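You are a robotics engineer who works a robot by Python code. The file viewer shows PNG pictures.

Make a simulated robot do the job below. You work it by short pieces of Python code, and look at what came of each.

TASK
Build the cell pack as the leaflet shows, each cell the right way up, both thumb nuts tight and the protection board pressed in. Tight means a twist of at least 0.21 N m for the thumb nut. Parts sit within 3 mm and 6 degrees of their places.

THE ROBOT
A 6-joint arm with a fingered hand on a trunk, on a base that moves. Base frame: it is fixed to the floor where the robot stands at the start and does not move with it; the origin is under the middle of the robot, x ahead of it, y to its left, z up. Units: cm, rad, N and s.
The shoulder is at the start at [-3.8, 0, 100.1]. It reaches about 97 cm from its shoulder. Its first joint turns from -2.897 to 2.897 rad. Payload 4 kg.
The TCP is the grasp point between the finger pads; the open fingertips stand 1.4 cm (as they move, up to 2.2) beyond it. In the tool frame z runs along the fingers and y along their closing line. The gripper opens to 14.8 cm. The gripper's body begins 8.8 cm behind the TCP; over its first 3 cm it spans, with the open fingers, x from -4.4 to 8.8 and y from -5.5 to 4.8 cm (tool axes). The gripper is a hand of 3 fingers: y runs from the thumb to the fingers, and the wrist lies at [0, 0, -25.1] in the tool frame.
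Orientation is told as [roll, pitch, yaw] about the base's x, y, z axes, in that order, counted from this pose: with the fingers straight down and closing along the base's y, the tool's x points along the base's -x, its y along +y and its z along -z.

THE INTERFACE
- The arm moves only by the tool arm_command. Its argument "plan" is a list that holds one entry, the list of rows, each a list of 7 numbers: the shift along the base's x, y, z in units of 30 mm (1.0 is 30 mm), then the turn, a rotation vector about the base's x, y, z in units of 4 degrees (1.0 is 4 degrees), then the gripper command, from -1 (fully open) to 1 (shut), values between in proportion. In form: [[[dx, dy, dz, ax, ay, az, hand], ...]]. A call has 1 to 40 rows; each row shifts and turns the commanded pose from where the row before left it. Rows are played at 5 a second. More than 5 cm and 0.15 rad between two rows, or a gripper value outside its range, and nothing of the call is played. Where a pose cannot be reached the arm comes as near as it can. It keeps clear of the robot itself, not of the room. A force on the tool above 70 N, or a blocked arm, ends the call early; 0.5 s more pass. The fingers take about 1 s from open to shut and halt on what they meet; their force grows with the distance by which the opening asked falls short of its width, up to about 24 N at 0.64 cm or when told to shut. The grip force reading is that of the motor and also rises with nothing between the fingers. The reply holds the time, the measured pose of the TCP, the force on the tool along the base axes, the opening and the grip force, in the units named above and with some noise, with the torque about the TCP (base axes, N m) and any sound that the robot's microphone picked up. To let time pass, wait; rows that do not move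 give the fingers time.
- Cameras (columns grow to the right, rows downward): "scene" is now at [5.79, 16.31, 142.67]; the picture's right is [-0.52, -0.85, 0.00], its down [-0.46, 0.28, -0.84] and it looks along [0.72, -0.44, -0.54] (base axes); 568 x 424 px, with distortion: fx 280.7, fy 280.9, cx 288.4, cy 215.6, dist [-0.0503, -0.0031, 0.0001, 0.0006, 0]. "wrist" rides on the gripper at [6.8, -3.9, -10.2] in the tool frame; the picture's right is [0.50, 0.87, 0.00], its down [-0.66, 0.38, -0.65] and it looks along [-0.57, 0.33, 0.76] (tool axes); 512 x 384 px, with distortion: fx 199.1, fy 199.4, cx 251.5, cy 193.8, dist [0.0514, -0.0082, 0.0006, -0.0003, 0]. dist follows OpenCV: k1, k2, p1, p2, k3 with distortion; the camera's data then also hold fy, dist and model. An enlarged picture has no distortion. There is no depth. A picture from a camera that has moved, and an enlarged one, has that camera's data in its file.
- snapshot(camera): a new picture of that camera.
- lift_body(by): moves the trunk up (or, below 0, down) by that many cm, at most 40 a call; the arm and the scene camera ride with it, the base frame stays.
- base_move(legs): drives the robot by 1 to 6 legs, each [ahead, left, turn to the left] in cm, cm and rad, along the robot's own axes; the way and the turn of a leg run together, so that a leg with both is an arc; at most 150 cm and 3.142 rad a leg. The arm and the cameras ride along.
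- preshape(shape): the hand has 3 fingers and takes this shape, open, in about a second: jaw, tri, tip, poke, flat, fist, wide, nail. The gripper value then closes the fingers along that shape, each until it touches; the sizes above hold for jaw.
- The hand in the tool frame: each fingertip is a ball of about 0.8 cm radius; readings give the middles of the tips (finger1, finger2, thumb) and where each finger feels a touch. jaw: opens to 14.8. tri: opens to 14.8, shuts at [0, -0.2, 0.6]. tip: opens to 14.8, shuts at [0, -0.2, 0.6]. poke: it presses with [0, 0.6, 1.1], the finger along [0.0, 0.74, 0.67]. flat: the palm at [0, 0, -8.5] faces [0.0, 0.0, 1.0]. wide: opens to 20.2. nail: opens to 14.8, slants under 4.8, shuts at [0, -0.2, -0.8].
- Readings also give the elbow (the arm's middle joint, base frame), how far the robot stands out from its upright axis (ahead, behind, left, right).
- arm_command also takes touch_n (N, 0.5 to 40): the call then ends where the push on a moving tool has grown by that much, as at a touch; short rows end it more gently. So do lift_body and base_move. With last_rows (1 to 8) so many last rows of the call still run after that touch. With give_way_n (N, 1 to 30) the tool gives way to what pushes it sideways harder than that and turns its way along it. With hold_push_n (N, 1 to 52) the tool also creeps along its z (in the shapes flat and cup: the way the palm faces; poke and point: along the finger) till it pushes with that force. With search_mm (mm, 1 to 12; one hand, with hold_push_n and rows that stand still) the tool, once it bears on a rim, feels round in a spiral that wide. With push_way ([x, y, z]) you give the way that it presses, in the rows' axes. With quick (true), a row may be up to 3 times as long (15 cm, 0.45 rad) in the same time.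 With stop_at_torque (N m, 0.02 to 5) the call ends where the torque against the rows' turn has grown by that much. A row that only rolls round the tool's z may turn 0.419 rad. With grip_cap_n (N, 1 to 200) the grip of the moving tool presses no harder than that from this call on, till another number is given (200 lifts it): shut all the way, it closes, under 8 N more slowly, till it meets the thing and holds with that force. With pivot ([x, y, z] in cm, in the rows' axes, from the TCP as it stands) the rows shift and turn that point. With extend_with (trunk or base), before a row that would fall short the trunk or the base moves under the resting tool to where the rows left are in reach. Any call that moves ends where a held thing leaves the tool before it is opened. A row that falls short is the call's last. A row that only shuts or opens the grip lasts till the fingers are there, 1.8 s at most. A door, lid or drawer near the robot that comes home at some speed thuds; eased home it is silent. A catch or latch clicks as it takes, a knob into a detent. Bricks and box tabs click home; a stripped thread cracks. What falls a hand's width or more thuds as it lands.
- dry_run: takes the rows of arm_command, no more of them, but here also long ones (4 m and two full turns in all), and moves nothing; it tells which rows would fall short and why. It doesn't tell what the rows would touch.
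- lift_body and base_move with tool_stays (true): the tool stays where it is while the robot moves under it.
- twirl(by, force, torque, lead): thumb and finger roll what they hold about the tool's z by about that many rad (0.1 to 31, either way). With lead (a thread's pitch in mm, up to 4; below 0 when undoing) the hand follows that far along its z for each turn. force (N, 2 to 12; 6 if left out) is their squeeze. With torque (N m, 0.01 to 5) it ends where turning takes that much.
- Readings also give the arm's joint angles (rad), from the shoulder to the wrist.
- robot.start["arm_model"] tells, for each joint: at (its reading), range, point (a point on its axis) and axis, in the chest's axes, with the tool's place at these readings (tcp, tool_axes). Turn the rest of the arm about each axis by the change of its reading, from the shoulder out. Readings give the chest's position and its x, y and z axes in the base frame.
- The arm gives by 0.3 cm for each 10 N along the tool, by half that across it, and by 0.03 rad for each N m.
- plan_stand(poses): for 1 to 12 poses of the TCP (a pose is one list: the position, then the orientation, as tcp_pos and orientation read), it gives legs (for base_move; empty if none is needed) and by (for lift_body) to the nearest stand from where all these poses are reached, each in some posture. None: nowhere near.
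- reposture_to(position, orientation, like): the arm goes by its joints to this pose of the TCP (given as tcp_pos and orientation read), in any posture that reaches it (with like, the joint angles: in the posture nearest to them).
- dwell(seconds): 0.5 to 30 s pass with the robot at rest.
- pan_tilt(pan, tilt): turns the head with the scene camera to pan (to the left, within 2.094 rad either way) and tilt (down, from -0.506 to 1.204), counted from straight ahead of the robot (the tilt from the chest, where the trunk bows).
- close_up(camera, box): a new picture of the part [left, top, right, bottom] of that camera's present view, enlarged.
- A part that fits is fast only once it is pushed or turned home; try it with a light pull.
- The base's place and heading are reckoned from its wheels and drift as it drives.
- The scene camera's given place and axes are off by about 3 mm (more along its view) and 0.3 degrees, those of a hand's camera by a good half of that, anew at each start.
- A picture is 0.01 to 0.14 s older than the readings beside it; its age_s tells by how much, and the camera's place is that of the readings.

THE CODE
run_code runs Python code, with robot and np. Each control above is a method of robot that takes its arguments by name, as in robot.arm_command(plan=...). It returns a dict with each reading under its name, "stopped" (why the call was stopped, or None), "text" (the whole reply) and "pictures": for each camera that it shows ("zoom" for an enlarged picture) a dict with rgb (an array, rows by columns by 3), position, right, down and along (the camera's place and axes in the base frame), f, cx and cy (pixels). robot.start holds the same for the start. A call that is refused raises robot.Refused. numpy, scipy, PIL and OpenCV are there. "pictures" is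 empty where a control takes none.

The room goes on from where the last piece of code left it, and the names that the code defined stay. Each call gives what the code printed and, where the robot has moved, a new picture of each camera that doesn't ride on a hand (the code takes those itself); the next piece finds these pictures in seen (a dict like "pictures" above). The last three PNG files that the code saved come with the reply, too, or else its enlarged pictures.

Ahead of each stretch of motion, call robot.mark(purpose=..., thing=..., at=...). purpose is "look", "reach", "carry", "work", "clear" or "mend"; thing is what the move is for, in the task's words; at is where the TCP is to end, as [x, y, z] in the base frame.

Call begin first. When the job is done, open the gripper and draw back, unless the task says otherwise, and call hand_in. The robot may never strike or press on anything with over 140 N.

Request:
begin()

```text
The code runs in /workdir/runs/start0.
clock: 0.0
tcp_pos: [31.34, -14.18, 111.57]
orientation: [0.001, 0.002, -0.001]
ft_force: [-0.3, 0.9, -0.4]
ft_torque: [0.0, 0.03, -0.04]
width: 14.8
grip_force: 0.0
shape: jaw
fingertips: [[7.12, 4.1, 0.56], [-7.14, 4.14, 0.64], [0.03, -8.17, 0.66]]
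joint angles: [0.48, -0.194, 0.0, 1.724, 0.091, 1.436, -2.056]
elbow: [0.69, 1.82, 137.37]
trunk travel left (down, up): [-15.0, 16.7]
robot x, y, heading: [-0.04, 0.0, -0.002]
stands out: [39.7, 31.6, 36.6, 26.0]
chest position: [-6.72, -0.0, 100.69]
chest axes: [[0.9806, 0.0, -0.196], [0.0, 1.0, 0.0], [0.196, 0.0, 0.9806]]
head pan, tilt: [-0.553, 0.565]
at 0 s; pictures: scene
```

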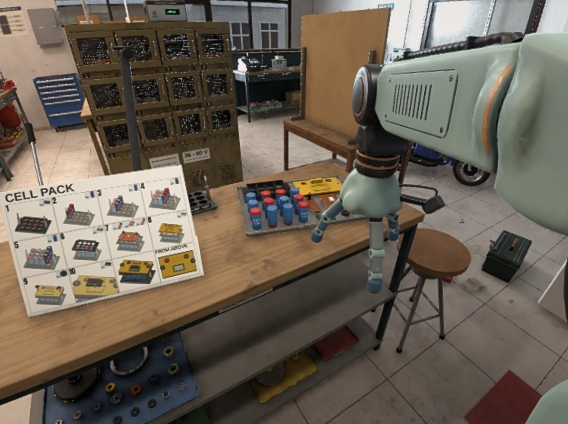

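```python
from PIL import Image
import os
print(robot.start.keys())
print(robot.start['arm_model'])
def save(p,name):
    Image.fromarray(np.asarray(p['rgb']).astype(np.uint8)).save(name)
r=robot.close_up(camera='scene',box=[0,160,220,325])
p=r['pictures']['zoom']; print(p['rgb'].shape,{k:v for k,v in p.items() if k!='rgb'})
save(p,'a.png')
r=robot.close_up(camera='scene',box=[170,150,370,270])
save(r['pictures']['zoom'],'b.png')
r=robot.snapshot(camera='wrist'); save(r['pictures']['wrist'],'c.png')
print(os.getcwd())
```

```text
dict_keys(['stopped', 'text', 'clock', 'tcp_pos', 'orientation', 'ft_force', 'ft_torque', 'width', 'grip_force', 'shape', 'fingertips', 'joint angles', 'elbow', 'trunk travel left (down, up)', 'robot x, y, heading', 'stands out', 'chest position', 'chest axes', 'head pan, tilt', 'pictures', 'arm_model'])
{'at': [0.48031, -0.19408, 0.0, 1.72404, 0.09128, 1.43641, -2.0553], 'range': [[-2.86234, 2.86234], [-1.46608, 2.05949], [0.0, 0.0], [0.03491, 2.56563], [-2.86234, 2.86234], [-2.00713, 2.00713], [-3.00197, 3.00197]], 'point': [[3.0, 0.0, -16.75], [3.0, 0.0, 0.0], [1.08, 1.0, 11.02], [-0.09, 1.61, 37.47], [9.57, -3.42, 41.72], [30.39, -14.28, 42.67], [31.77, -14.28, 35.81]], 'axis': [[0.0, 0.0, -1.0], [0.4621, 0.8868, 0.0], [0.0, 0.0, 0.0], [0.4621, 0.8868, 0.0], [0.8861, -0.4618, 0.0407], [0.4569, 0.8848, 0.0911], [0.196, -0.0002, -0.9806]], 'slides': [False, False, False, False, False, False, False], 'tcp': [35.31, -14.28, 18.09], 'tool_axes': [[-0.9806, 0.0001, -0.196], [0.0001, 1.0, -0.0002], [0.196, -0.0002, -0.9806]]}
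(421, 568, 3) {'position': array([  5.79,  16.31, 142.67]), 'right': array([-0.5249, -0.8512,  0.    ]), 'down': array([-0.456 ,  0.2812, -0.8444]), 'along': array([ 0.7187, -0.4432, -0.5357]), 'f': 651.4, 'cx': 727.2, 'cy': 142.1, 'age_s': 0.054}
/workdir/runs/start0
at 0 s; pictures: a.png, b.png, c.png
```

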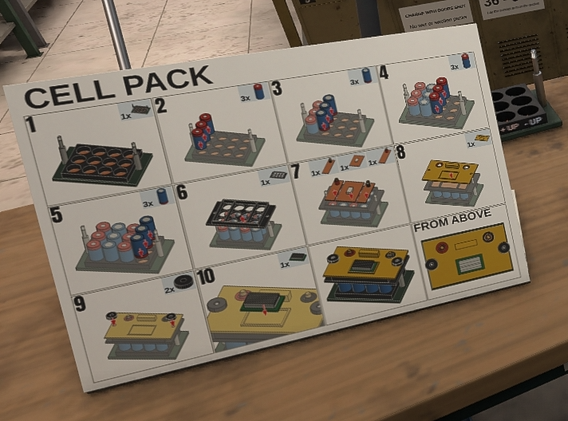

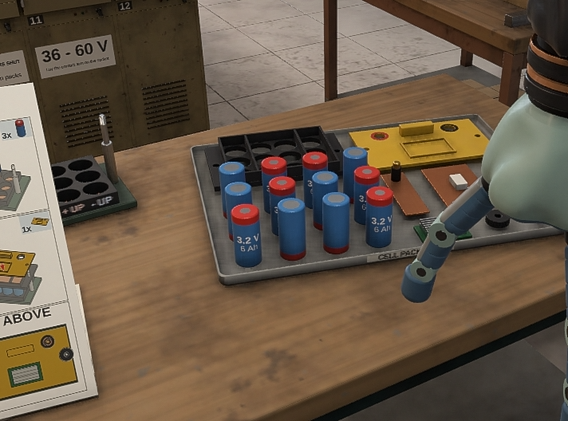

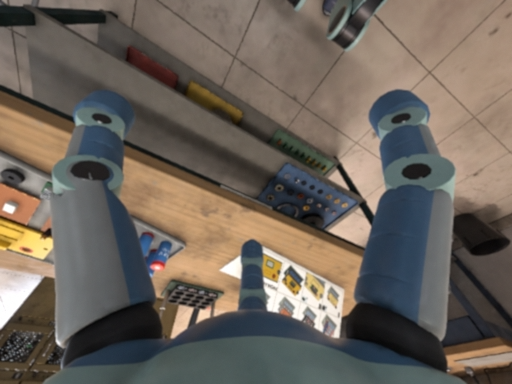

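```python
import cv2
def zoom(box,cam='scene'):
    return robot.close_up(camera=cam,box=[float(b) for b in box])['pictures']['zoom']
def up(p,name,s=2):
    im=np.asarray(p['rgb']).astype(np.uint8)
    Image.fromarray(cv2.resize(im,None,fx=s,fy=s,interpolation=cv2.INTER_CUBIC)).save(name)
up(zoom([0,180,100,255]),'a.png')
up(zoom([95,168,195,243]),'b.png')
up(zoom([10,230,110,305]),'c.png')
```

```text
at 0 s; pictures: a.png, b.png, c.png
```

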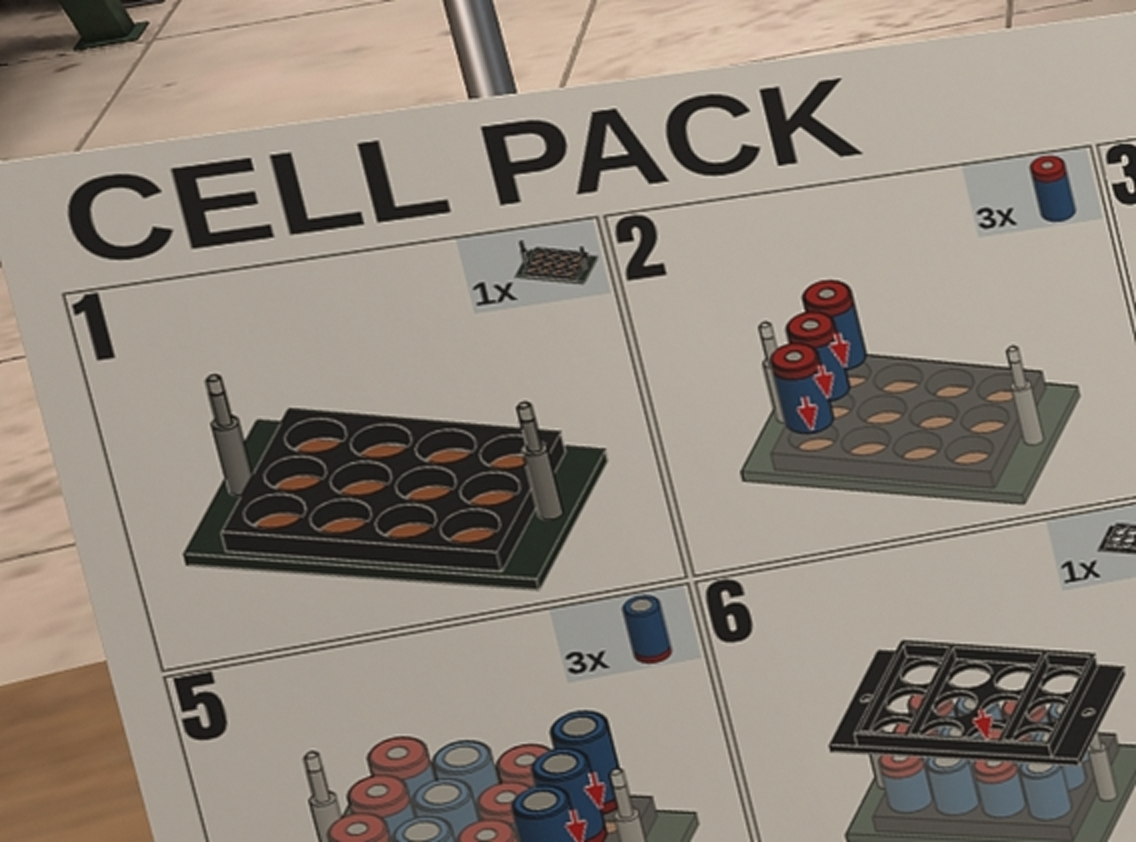

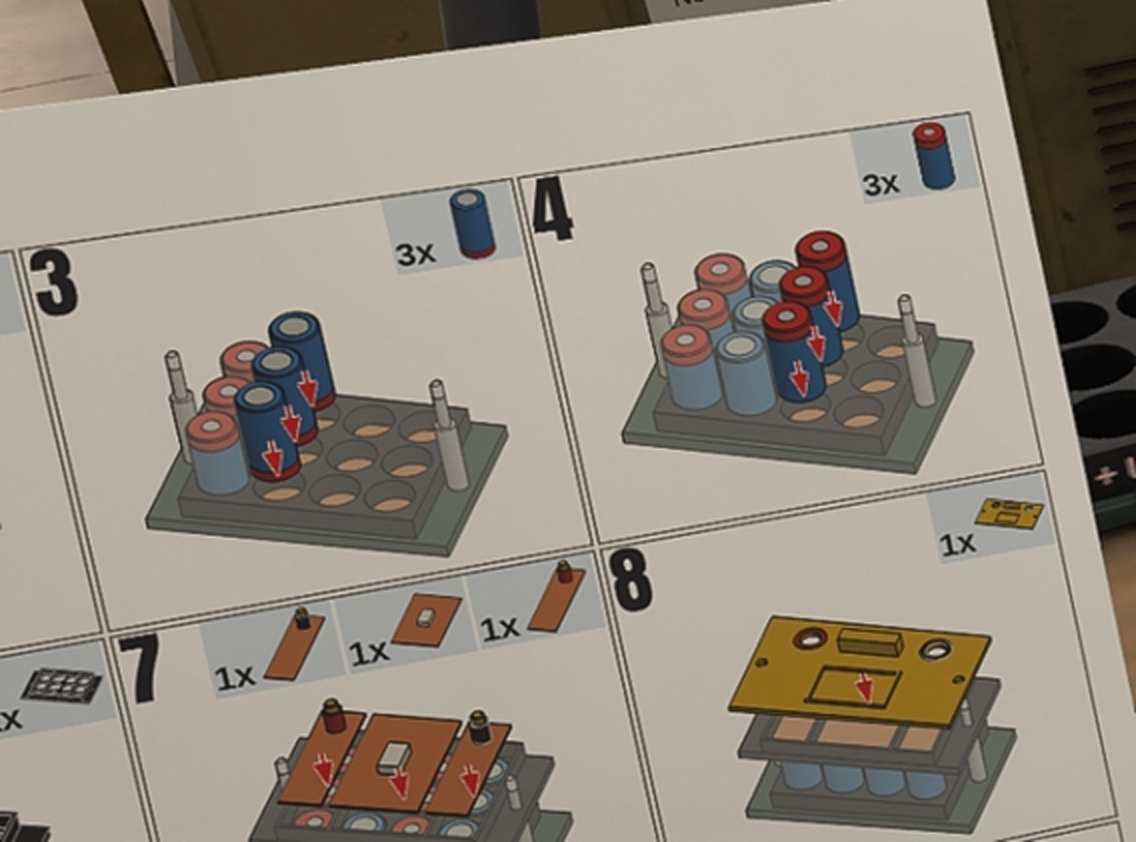

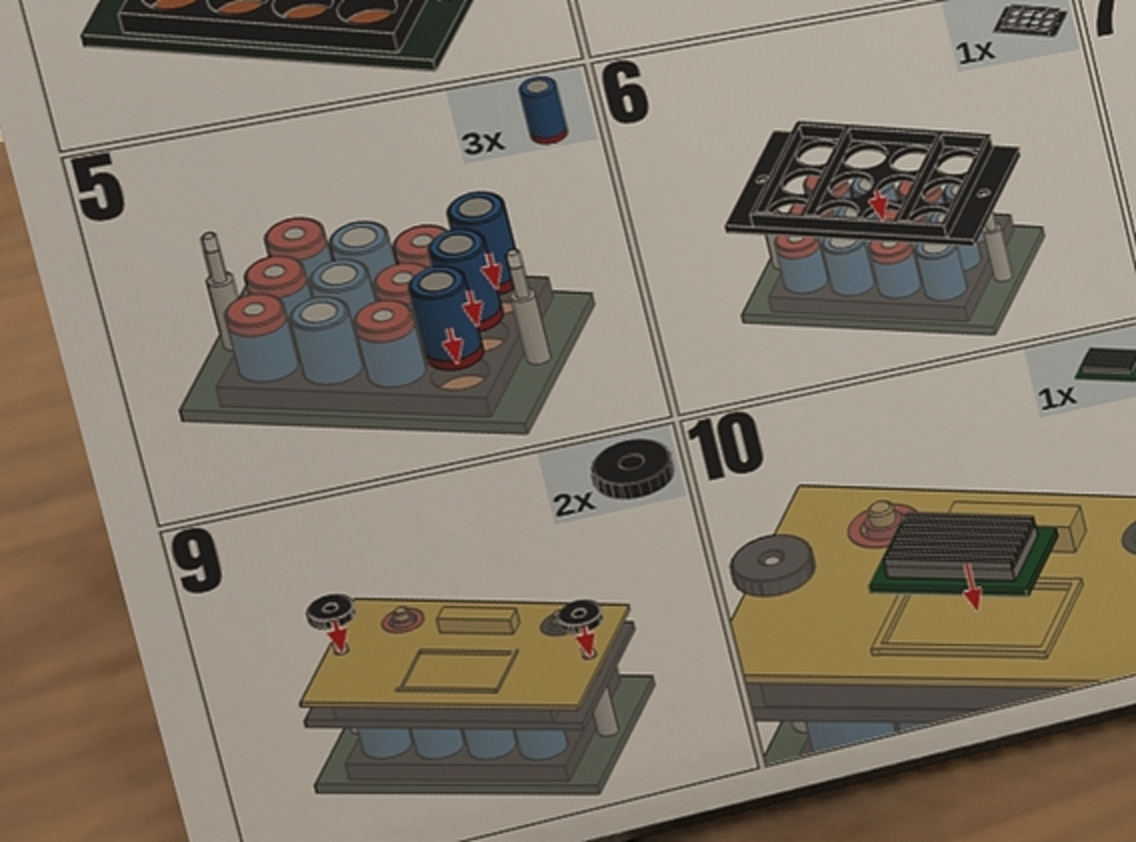

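```python
up(zoom([105,215,205,290]),'a.png')
up(zoom([230,170,325,240]),'b.png')
up(zoom([280,165,375,235]),'c.png')
```

```text
at 0 s; pictures: a.png, b.png, c.png
```

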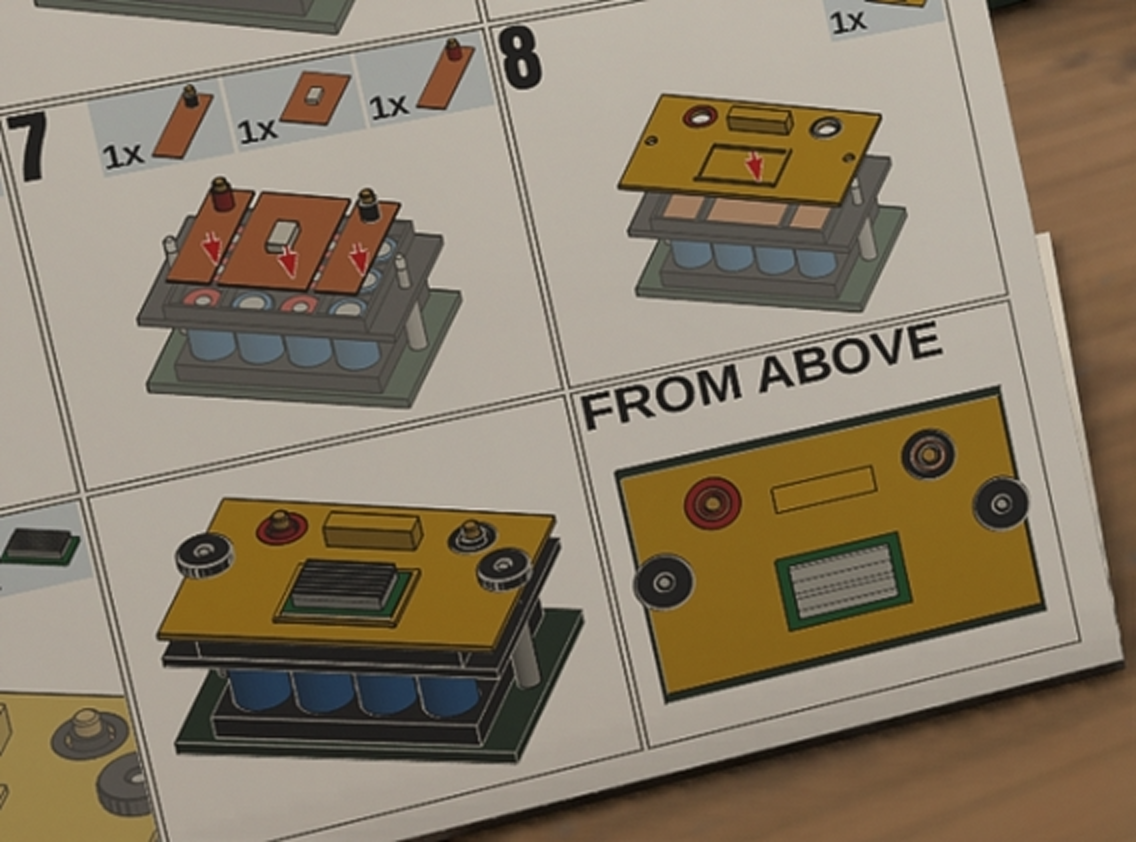

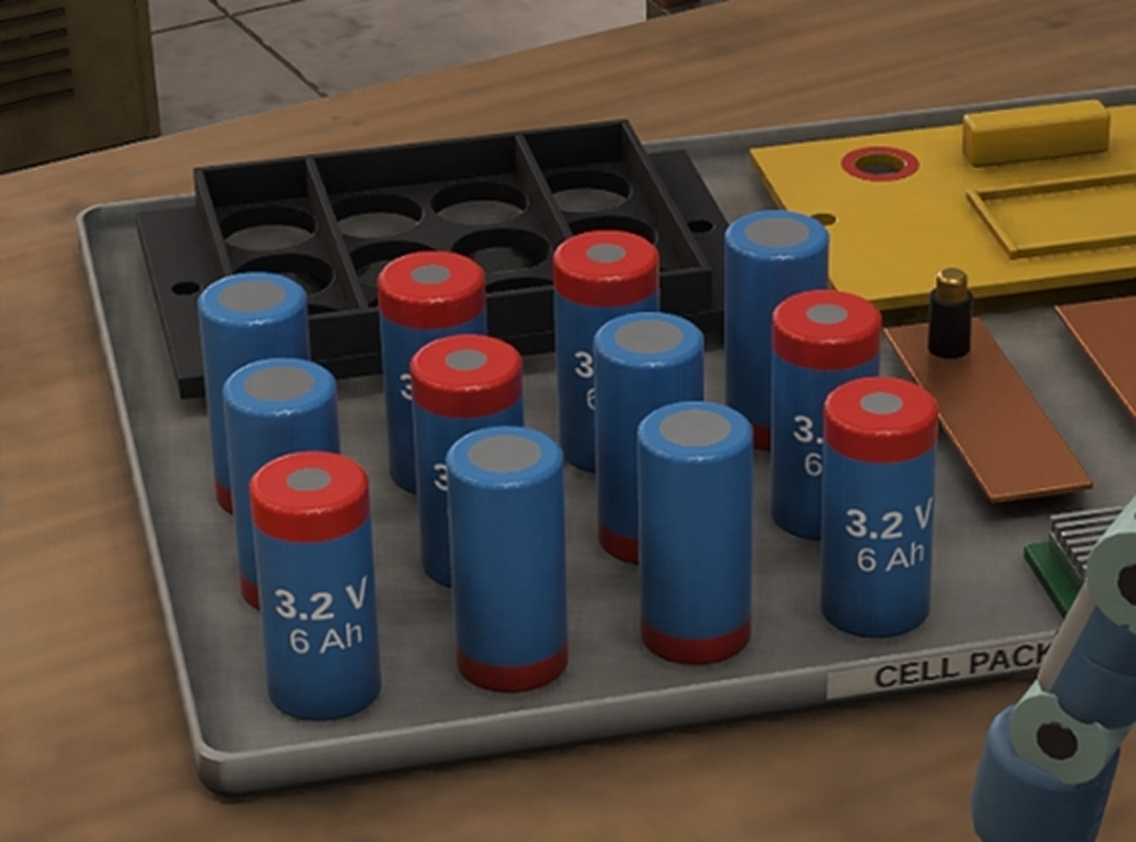

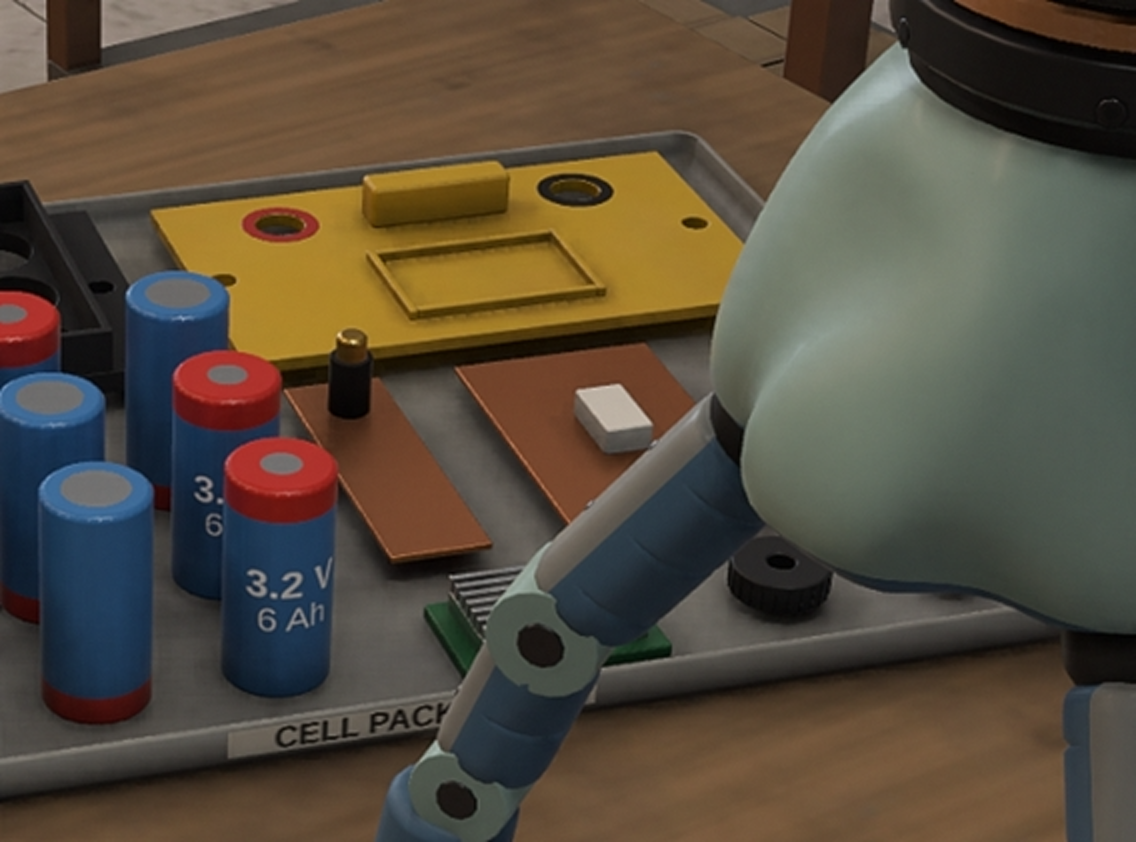

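```python
def ray(p,u,v):
    if 'dist' in p and p.get('dist') is not None and np.any(np.array(p['dist'])!=0):
        K=np.array([[p['f'],0,p['cx']],[0,p.get('fy',p['f']),p['cy']],[0,0,1]])
        x,y=cv2.undistortPoints(np.array([[[u,v]]],float),K,np.array(p['dist'],float))[0,0]
    else:
        x=(u-p['cx'])/p['f']; y=(v-p['cy'])/p.get('fy',p['f'])
    d=np.array(p['along'])+x*np.array(p['right'])+y*np.array(p['down'])
    return np.array(p['position'],float),d/np.linalg.norm(d)
def onz(p,u,v,z):
    o,d=ray(p,u,v); return o+d*(z-o[2])/d[2]
def tri(*obs):
    A=np.zeros((3,3));b=np.zeros(3)
    rs=[ray(*o) for o in obs]
    for o,d in rs:
        M=np.eye(3)-np.outer(d,d);A+=M;b+=M@o
    X=np.linalg.solve(A,b)
    return X,[float(np.linalg.norm(np.cross(X-o,d))) for o,d in rs]
def proj(p,X):
    X=np.atleast_2d(np.array(X,float))-np.array(p['position'])
    c=np.stack([X@np.array(p['right']),X@np.array(p['down']),X@np.array(p['along'])],1)
    if 'dist' in p and p.get('dist') is not None:
        K=np.array([[p['f'],0,p['cx']],[0,p.get('fy',p['f']),p['cy']],[0,0,1]])
        return cv2.projectPoints(c,np.zeros(3),np.zeros(3),K,np.array(p['dist'],float))[0][:,0]
    return np.stack([p['cx']+p['f']*c[:,0]/c[:,2],p['cy']+p.get('fy',p['f'])*c[:,1]/c[:,2]],1)
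def big(p,s=2):
    # enlarged copy with consistent camera data
    q=dict(p); im=np.asarray(p['rgb']).astype(np.uint8)
    q['rgb']=cv2.resize(im,None,fx=s,fy=s,interpolation=cv2.INTER_CUBIC)
    q['f']=p['f']*s; q['cx']=(p['cx']+.5)*s-.5; q['cy']=(p['cy']+.5)*s-.5
    if 'fy' in p: q['fy']=p['fy']*s
    return q
def Z(box,cam='scene',name=None,s=2):
    q=big(zoom(box,cam),s)
    if name: save(q,name)
    return q
np.set_printoptions(precision=2,suppress=True,linewidth=150)
w0=Z([120,200,280,320],'wrist','a.png')
s0=Z([170,160,290,250],'scene','b.png')
w1=Z([0,150,120,270],'wrist','c.png')
print({k:v for k,v in w0.items() if k!='rgb'})
```

```text
{'position': array([ 24.67, -18.25, 121.64]), 'right': array([-0.5 ,  0.87, -0.  ]), 'down': array([0.65, 0.38, 0.65]), 'along': array([ 0.57,  0.33, -0.76]), 'f': 1296.6, 'cx': 839.1, 'cy': -37.3, 'age_s': 0.037}
at 0 s; pictures: a.png, b.png, c.png
```

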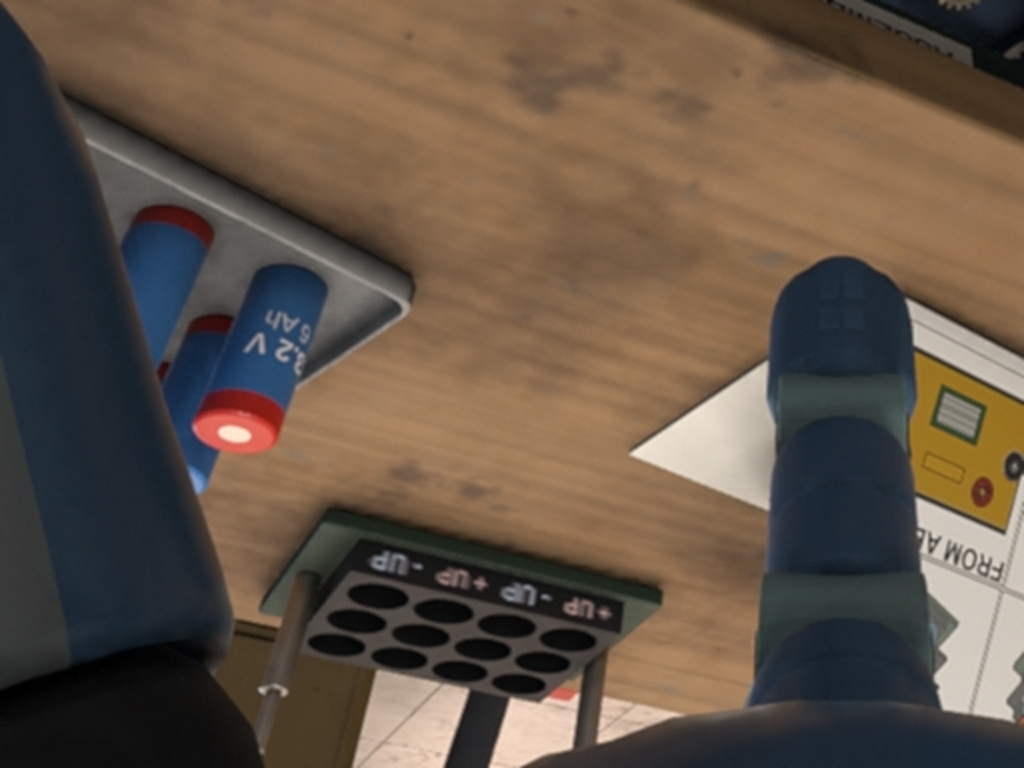

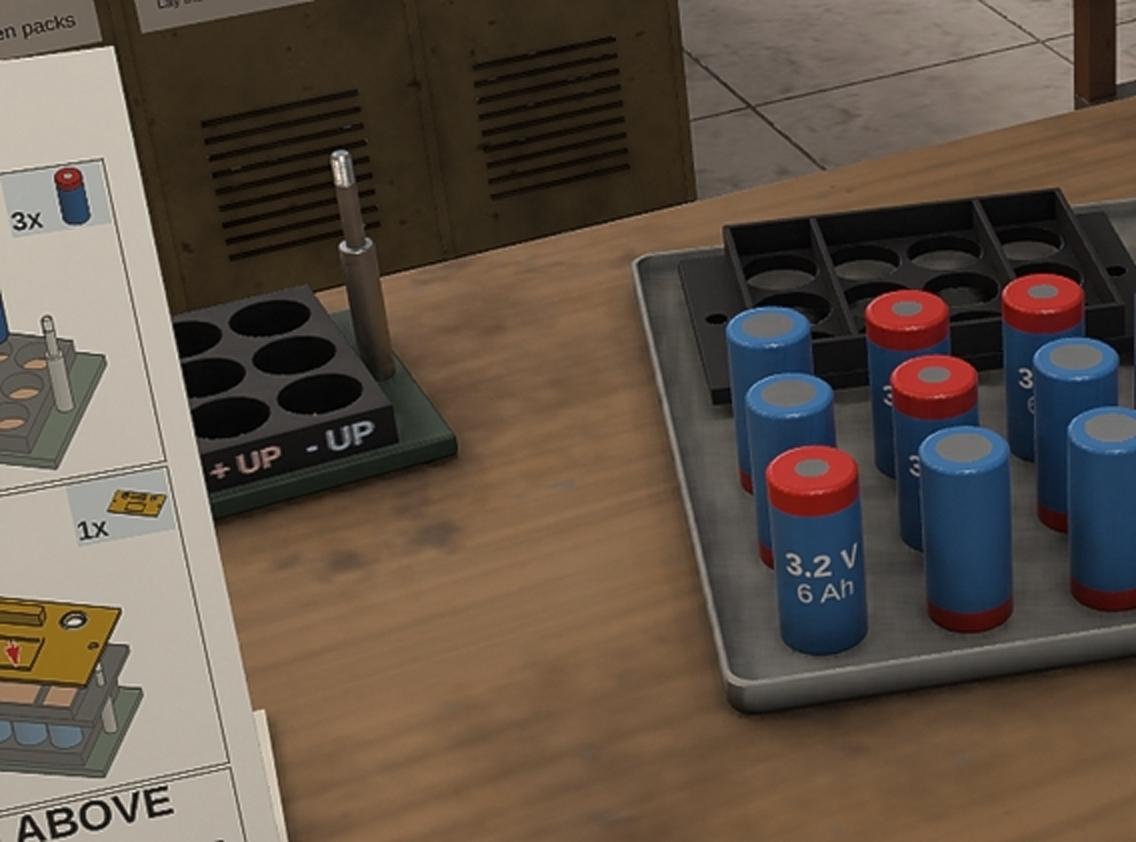

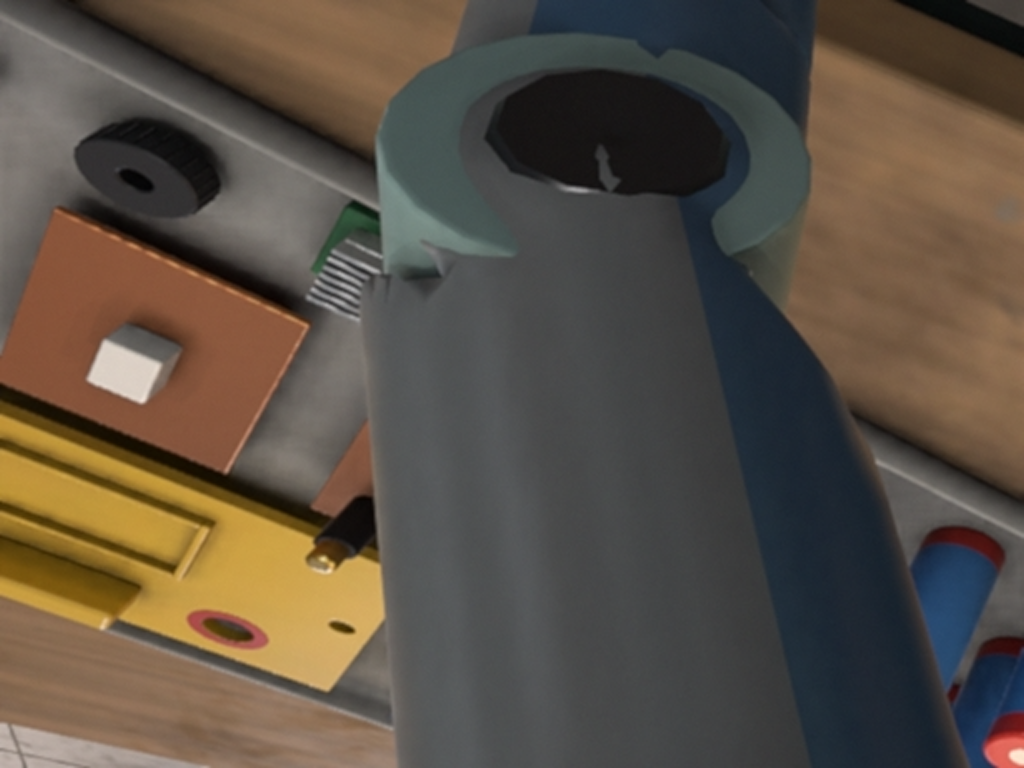

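```python
print('cell',tri((s0,812,468),(w0,235,434)))
print('base corner',tri((s0,456,436),(w0,330,515)))
print('hole fr',tri((s0,319,394),(w0,379,595)))
print('hole mr',tri((s0,295,355),(w0,357,621)))
print('hole br',tri((s0,270,319),(w0,336,644)))
print('shoulder',tri((s0,356,245),(w0,272,690)))
print('tray corner',tri((s0,730,684),(w0,408,303)))
s1=Z([280,165,375,235],'scene')
print('post',tri((s1,351,337),(w1,320,564)))
print('ring',tri((s1,280,225),(w1,228,630)))
print('nut',tri((s1,781,562),(w1,136,180)))
print('plate corner',tri((s1,457,367),(w1,228,473)))
print('cover corner',tri((s1,151,210),(w1,329,689)))
S=robot.snapshot(camera='scene')['pictures']['scene']
print({k:v for k,v in S.items() if k!='rgb'})
```

```text
cell (array([ 77.08, -15.25,  95.66]), [0.155707468962576, 0.15570746896254822])
base corner (array([96.08, -8.26, 89.34]), [0.3607985354984026, 0.3607985354984256])
hole fr (array([99.42, -4.01, 91.14]), [0.1774272309638905, 0.1774272309638842])
hole mr (array([102.99,  -4.13,  91.24]), [0.15538417522946377, 0.15538417522946113])
hole br (array([106.9 ,  -4.23,  91.13]), [0.13740289076577988, 0.13740289076577655])
shoulder (array([103.27,  -7.41,  95.28]), [0.13971377146078962, 0.13971377146079617])
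tray corner (array([ 74.95, -10.65,  89.42]), [0.1922026392725204, 0.19220263927253003])
post (array([ 82.46, -40.39,  92.49]), [0.16661343177793336, 0.1666134317779215])
ring (array([ 94.4 , -45.83,  90.14]), [0.18562757004309757, 0.18562757004310168])
nut (array([ 67.24, -45.44,  90.34]), [0.18170274974868175, 0.18170274974867698])
plate corner (array([ 82.45, -44.78,  90.11]), [0.21708665554940704, 0.2170866555493848])
cover corner (array([ 97.94, -42.61,  90.04]), [0.23503834660108833, 0.23503834660108866])
{'position': array([  5.79,  16.31, 142.67]), 'right': array([-0.52, -0.85,  0.  ]), 'down': array([-0.46,  0.28, -0.84]), 'along': array([ 0.72, -0.44, -0.54]), 'f': 280.7, 'cx': 288.4, 'cy': 215.6, 'fy': 280.9, 'dist': array([-0.05, -0.  ,  0.  ,  0.  ,  0.  ]), 'model': 'radial', 'age_s': 0.054}
at 0 s; pictures: 014_zoom.png
```

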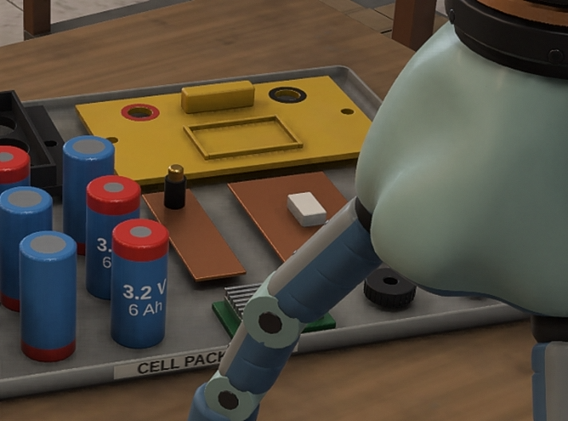

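```python
def topview(p,z,x0,x1,y0,y1,res=0.1,name=None,grid=None):
    # image: up=+x, left=+y
    xs=np.arange(x1,x0,-res); ys=np.arange(y1,y0,-res)
    X,Y=np.meshgrid(xs,ys,indexing='ij')
    P=np.stack([X.ravel(),Y.ravel(),np.full(X.size,z)],1)-np.array(p['position'])
    c=np.stack([P@np.array(p['right']),P@np.array(p['down']),P@np.array(p['along'])],1)
    x=c[:,0]/c[:,2];y=c[:,1]/c[:,2]
    if p.get('dist') is not None:
        k1,k2,p1,p2,k3=p['dist']; r2=x*x+y*y; d=1+k1*r2+k2*r2*r2
        x,y=x*d+2*p1*x*y+p2*(r2+2*x*x), y*d+p1*(r2+2*y*y)+2*p2*x*y
        x[r2>3]=1e3
    u=(p['cx']+p['f']*x).reshape(X.shape).astype(np.float32); v=(p['cy']+p.get('fy',p['f'])*y).reshape(X.shape).astype(np.float32)
    im=cv2.remap(np.asarray(p['rgb']).astype(np.uint8),u,v,cv2.INTER_CUBIC)
    if grid:
        for gx in np.arange(np.ceil(x0/grid)*grid,x1,grid):
            r=int(round((x1-gx)/res)); ov=im.copy(); cv2.line(ov,(0,r),(im.shape[1],r),(0,255,0),1); im=cv2.addWeighted(ov,.35,im,.65,0); cv2.putText(im,'%g'%round(gx,2),(2,r-2),0,.4,(255,255,0),1)
        for gy in np.arange(np.ceil(y0/grid)*grid,y1,grid):
            r=int(round((y1-gy)/res)); ov=im.copy(); cv2.line(ov,(r,0),(r,im.shape[0]),(0,255,0),1); im=cv2.addWeighted(ov,.35,im,.65,0); cv2.putText(im,'%g'%round(gy,2),(r+2,12),0,.4,(255,255,0),1)
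    if name: Image.fromarray(im).save(name)
    return im
topview(S,88.5,20,140,-90,60,0.14,'a.png',10)
W=robot.snapshot(camera='wrist')['pictures']['wrist']
topview(W,88.5,20,140,-90,60,0.14,'b.png',10)
save(big(S),'c.png')
```

```text
at 0 s; pictures: a.png, b.png, c.png
```

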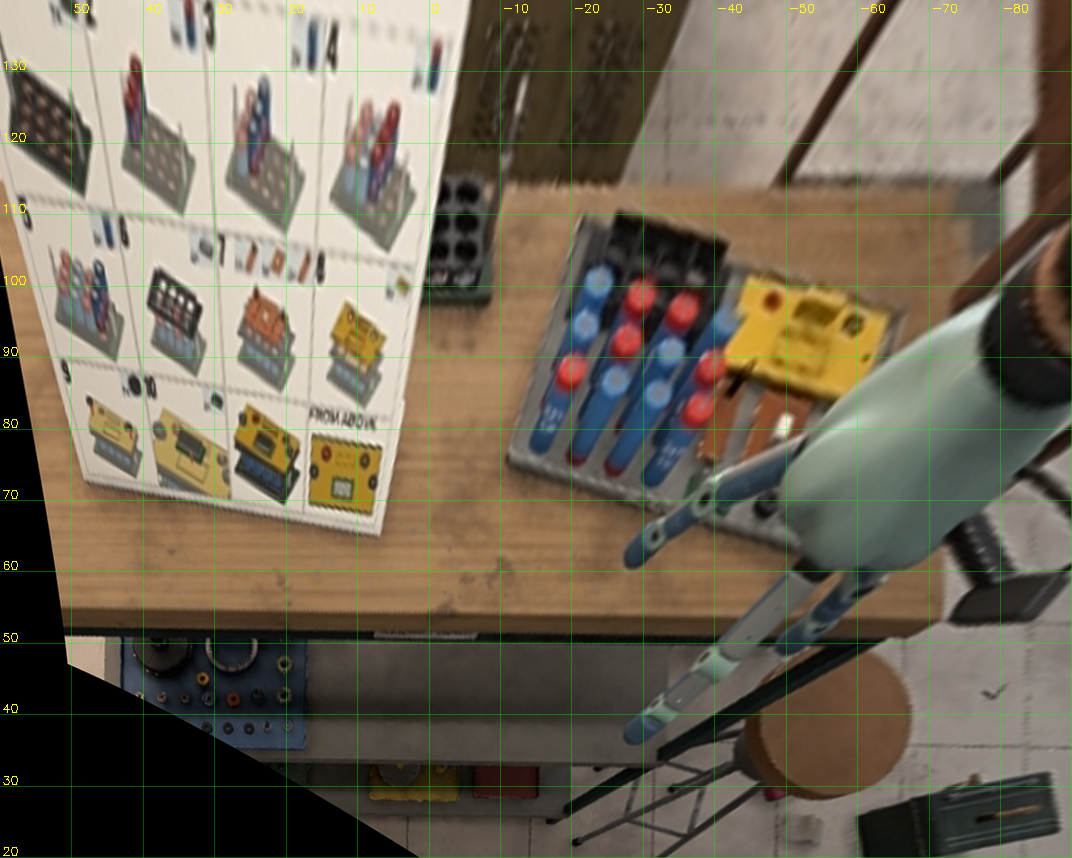

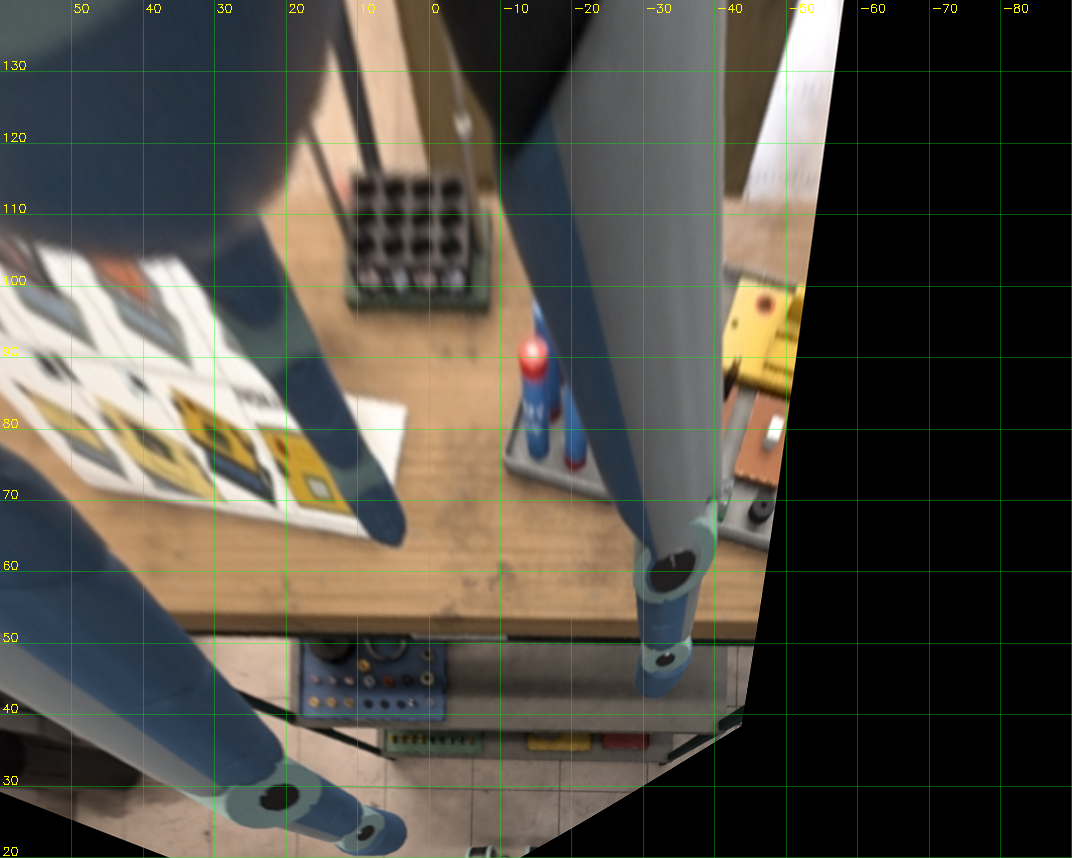

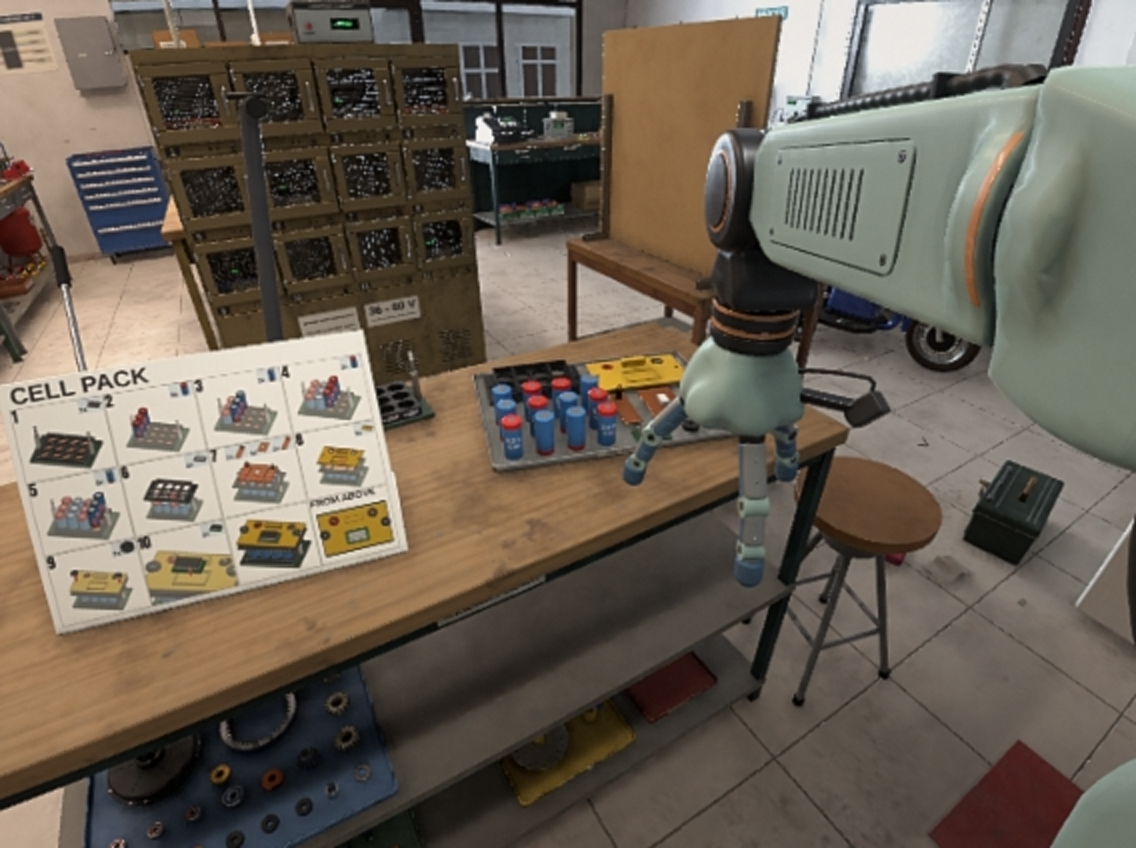

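```python
for poses in ([[107,7,95,0,0,0],[107,-4,95,0,0,0],[103,9,110,0,0,0],[77,-15,95,0,0,0],[92,-52,91,0,0,0],[67,-45,90,0,0,0],[100,-30,91,0,0,0]],
              [[107,7,95,0,0,0]],[[107,7,108,0,0,0]],[[107,7,95,0,-0.3,0]]):
    r=robot.plan_stand(poses=poses); print(r['text'] if isinstance(r,dict) else r)
Z([90,20,210,200],'scene','a.png')
```

```text
legs: None
by: None
legs: None
by: None
legs: None
by: None
legs: None
by: None
at 0 s; pictures: scene, a.png
```

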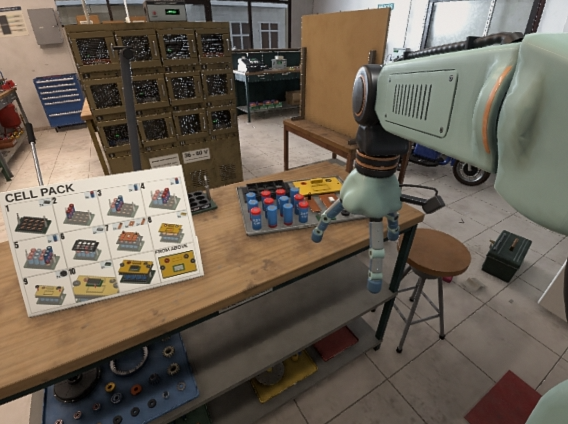

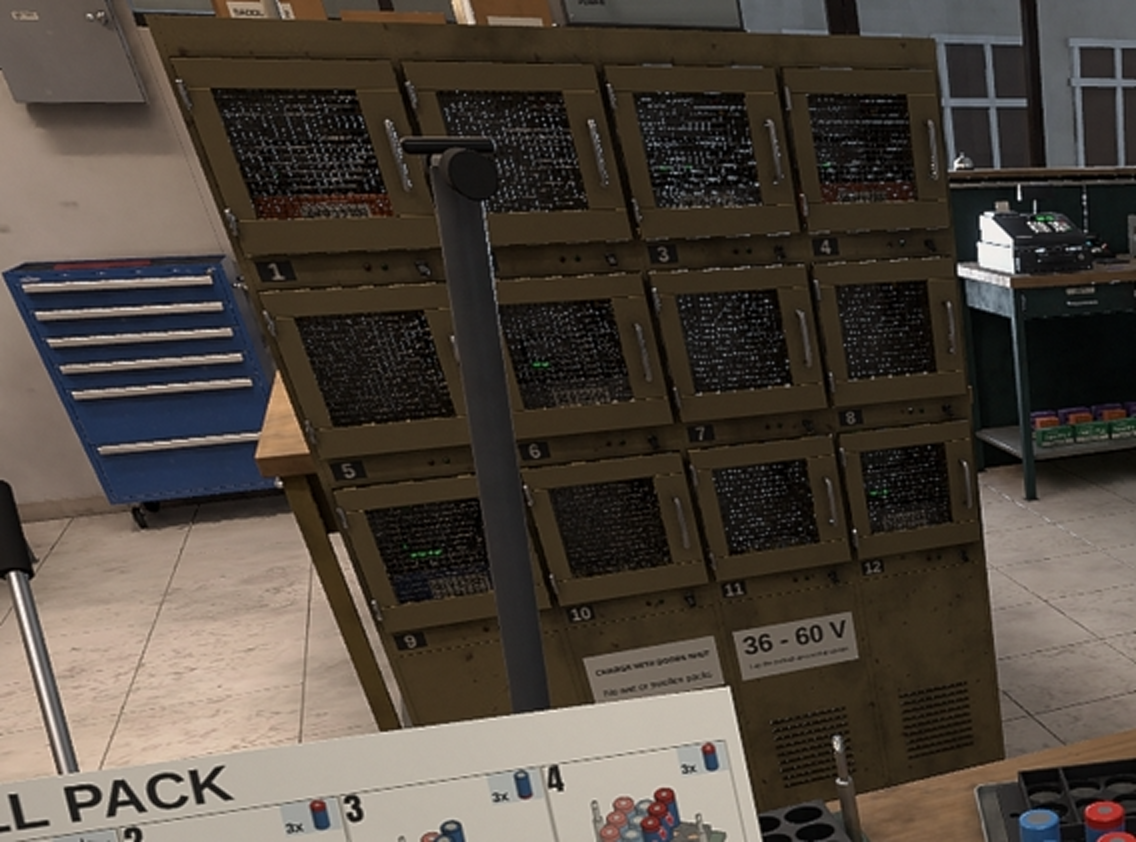

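```python
for x in (60,70,77,85,90,95,100,103):
    r=robot.plan_stand(poses=[[x,-10,95,0,0,0]]); print(x,r['text'].replace('\n',' '))
cur=np.array(robot.start['tcp_pos'])
for tgt in ([60,0,100],[65,0,100],[70,0,100],[80,0,100],[90,0,98],[107,0,98]):
    d=(np.array(tgt)-cur)/3
    r=robot.dry_run(plan=[[list(d)+[0,0,0,-1]]]); print(tgt,r['text'])
```

```text
60 legs: [[7.5, 0.0, 0.0]] by: 10.0
70 legs: [[22.5, 0.0, 0.0]] by: 0.0
77 legs: [[22.5, -7.5, 0.0]] by: 10.0
85 legs: [[22.5, -7.5, 0.0]] by: 10.0
90 legs: [[22.5, -7.5, 0.0], [0.0, 0.0, 1.571]] by: 10.0
95 legs: None by: None
100 legs: None by: None
103 legs: None by: None
[60, 0, 100] every row is in reach
fingertips at the last pose, as now bent (base frame): [[53.0, 4.0, 99.3], [67.2, 4.0, 99.3], [60.1, -8.3, 99.3]]
[65, 0, 100] would fall short: row 1 (row 1: the arm is stretched; short by 1.2 cm and 0.0 rad; the last pose is in reach with the trunk moved by 15.0 cm; with extend_with the robot looks for a place from which the rows are in reach)
fingertips at the last pose, as now bent (base frame): [[58.0, 4.0, 99.3], [72.2, 4.0, 99.3], [65.1, -8.3, 99.3]]
[70, 0, 100] would fall short: row 1 (row 1: the arm is stretched; short by 7.4 cm and 0.0 rad; the last pose is in reach with the trunk moved by 15.0 cm; with extend_with the robot looks for a place from which the rows are in reach)
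fingertips at the last pose, as now bent (base frame): [[63.0, 4.0, 99.3], [77.2, 4.0, 99.3], [70.1, -8.3, 99.3]]
[80, 0, 100] would fall short: row 1 (row 1: the arm is stretched; short by 18.9 cm and 0.0 rad; no clear posture reaches the last pose from here; it does with the base 20.0 cm ahead and 0.0 to the left and the trunk moved by 15.0; with extend_with the robot looks for a place from which the rows are in reach)
fingertips at the last pose, as now bent (base frame): [[73.0, 4.0, 99.3], [87.2, 4.0, 99.3], [80.1, -8.3, 99.3]]
[90, 0, 98] would fall short: row 1 (row 1: the arm is stretched; short by 29.5 cm and 0.0 rad; no clear posture reaches the last pose from here; it does with the base 30.0 cm ahead and 0.0 to the left and the trunk moved by 15.0; with extend_with the robot looks for a place from which the rows are in reach)
fingertips at the last pose, as now bent (base frame): [[83.0, 4.0, 97.3], [97.2, 4.0, 97.3], [90.1, -8.3, 97.3]]
[107, 0, 98] would fall short: row 1 (row 1: the arm is stretched; short by 47.6 cm and 0.0 rad; no clear posture reaches the last pose from here; it does with the base 45.0 cm ahead and 0.0 to the left and the trunk moved by 15.0; with extend_with the robot looks for a place from which the rows are in reach)
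fingertips at the last pose, as now bent (base frame): [[100.0, 4.0, 97.3], [114.2, 4.0, 97.3], [107.1, -8.3, 97.3]]
at 0 s; pictures: scene
```

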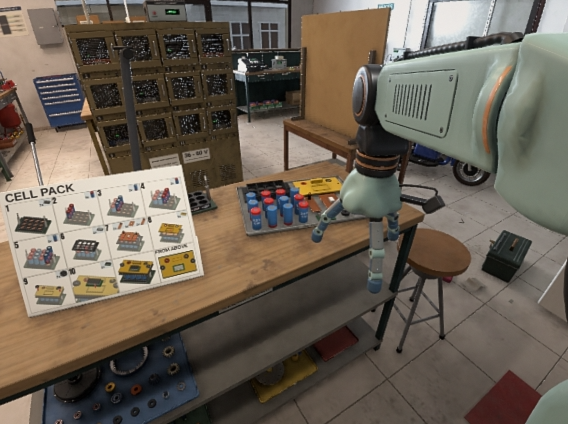

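```python
topview(S,0,-50,400,-300,200,0.5,'a.png',50)
topview(W,0,-50,150,-100,150,0.25,'b.png',10)
print('pole',onz(S,137,168,100),onz(S,137,168,90),onz(S,127,52,135))
print(onz(w0,478,740,88.5))
o1,d1=ray(S,137,168);o2,d2=ray(w0,478,740)
t=np.linalg.solve(np.array([d1[:2],-d2[:2]]).T,(o2-o1)[:2]);print(o1+t[0]*d1,o2+t[1]*d2)
Z([330,150,568,330],'scene','c.png')
```

```text
pole [124.58  13.67 100.  ] [152.41  13.05  90.  ] [426.08 -17.06 135.  ]
[124.84  10.19  88.5 ]
[136.17  13.41  95.84] [136.17  13.41  84.75]
at 0 s; pictures: a.png, b.png, c.png
```

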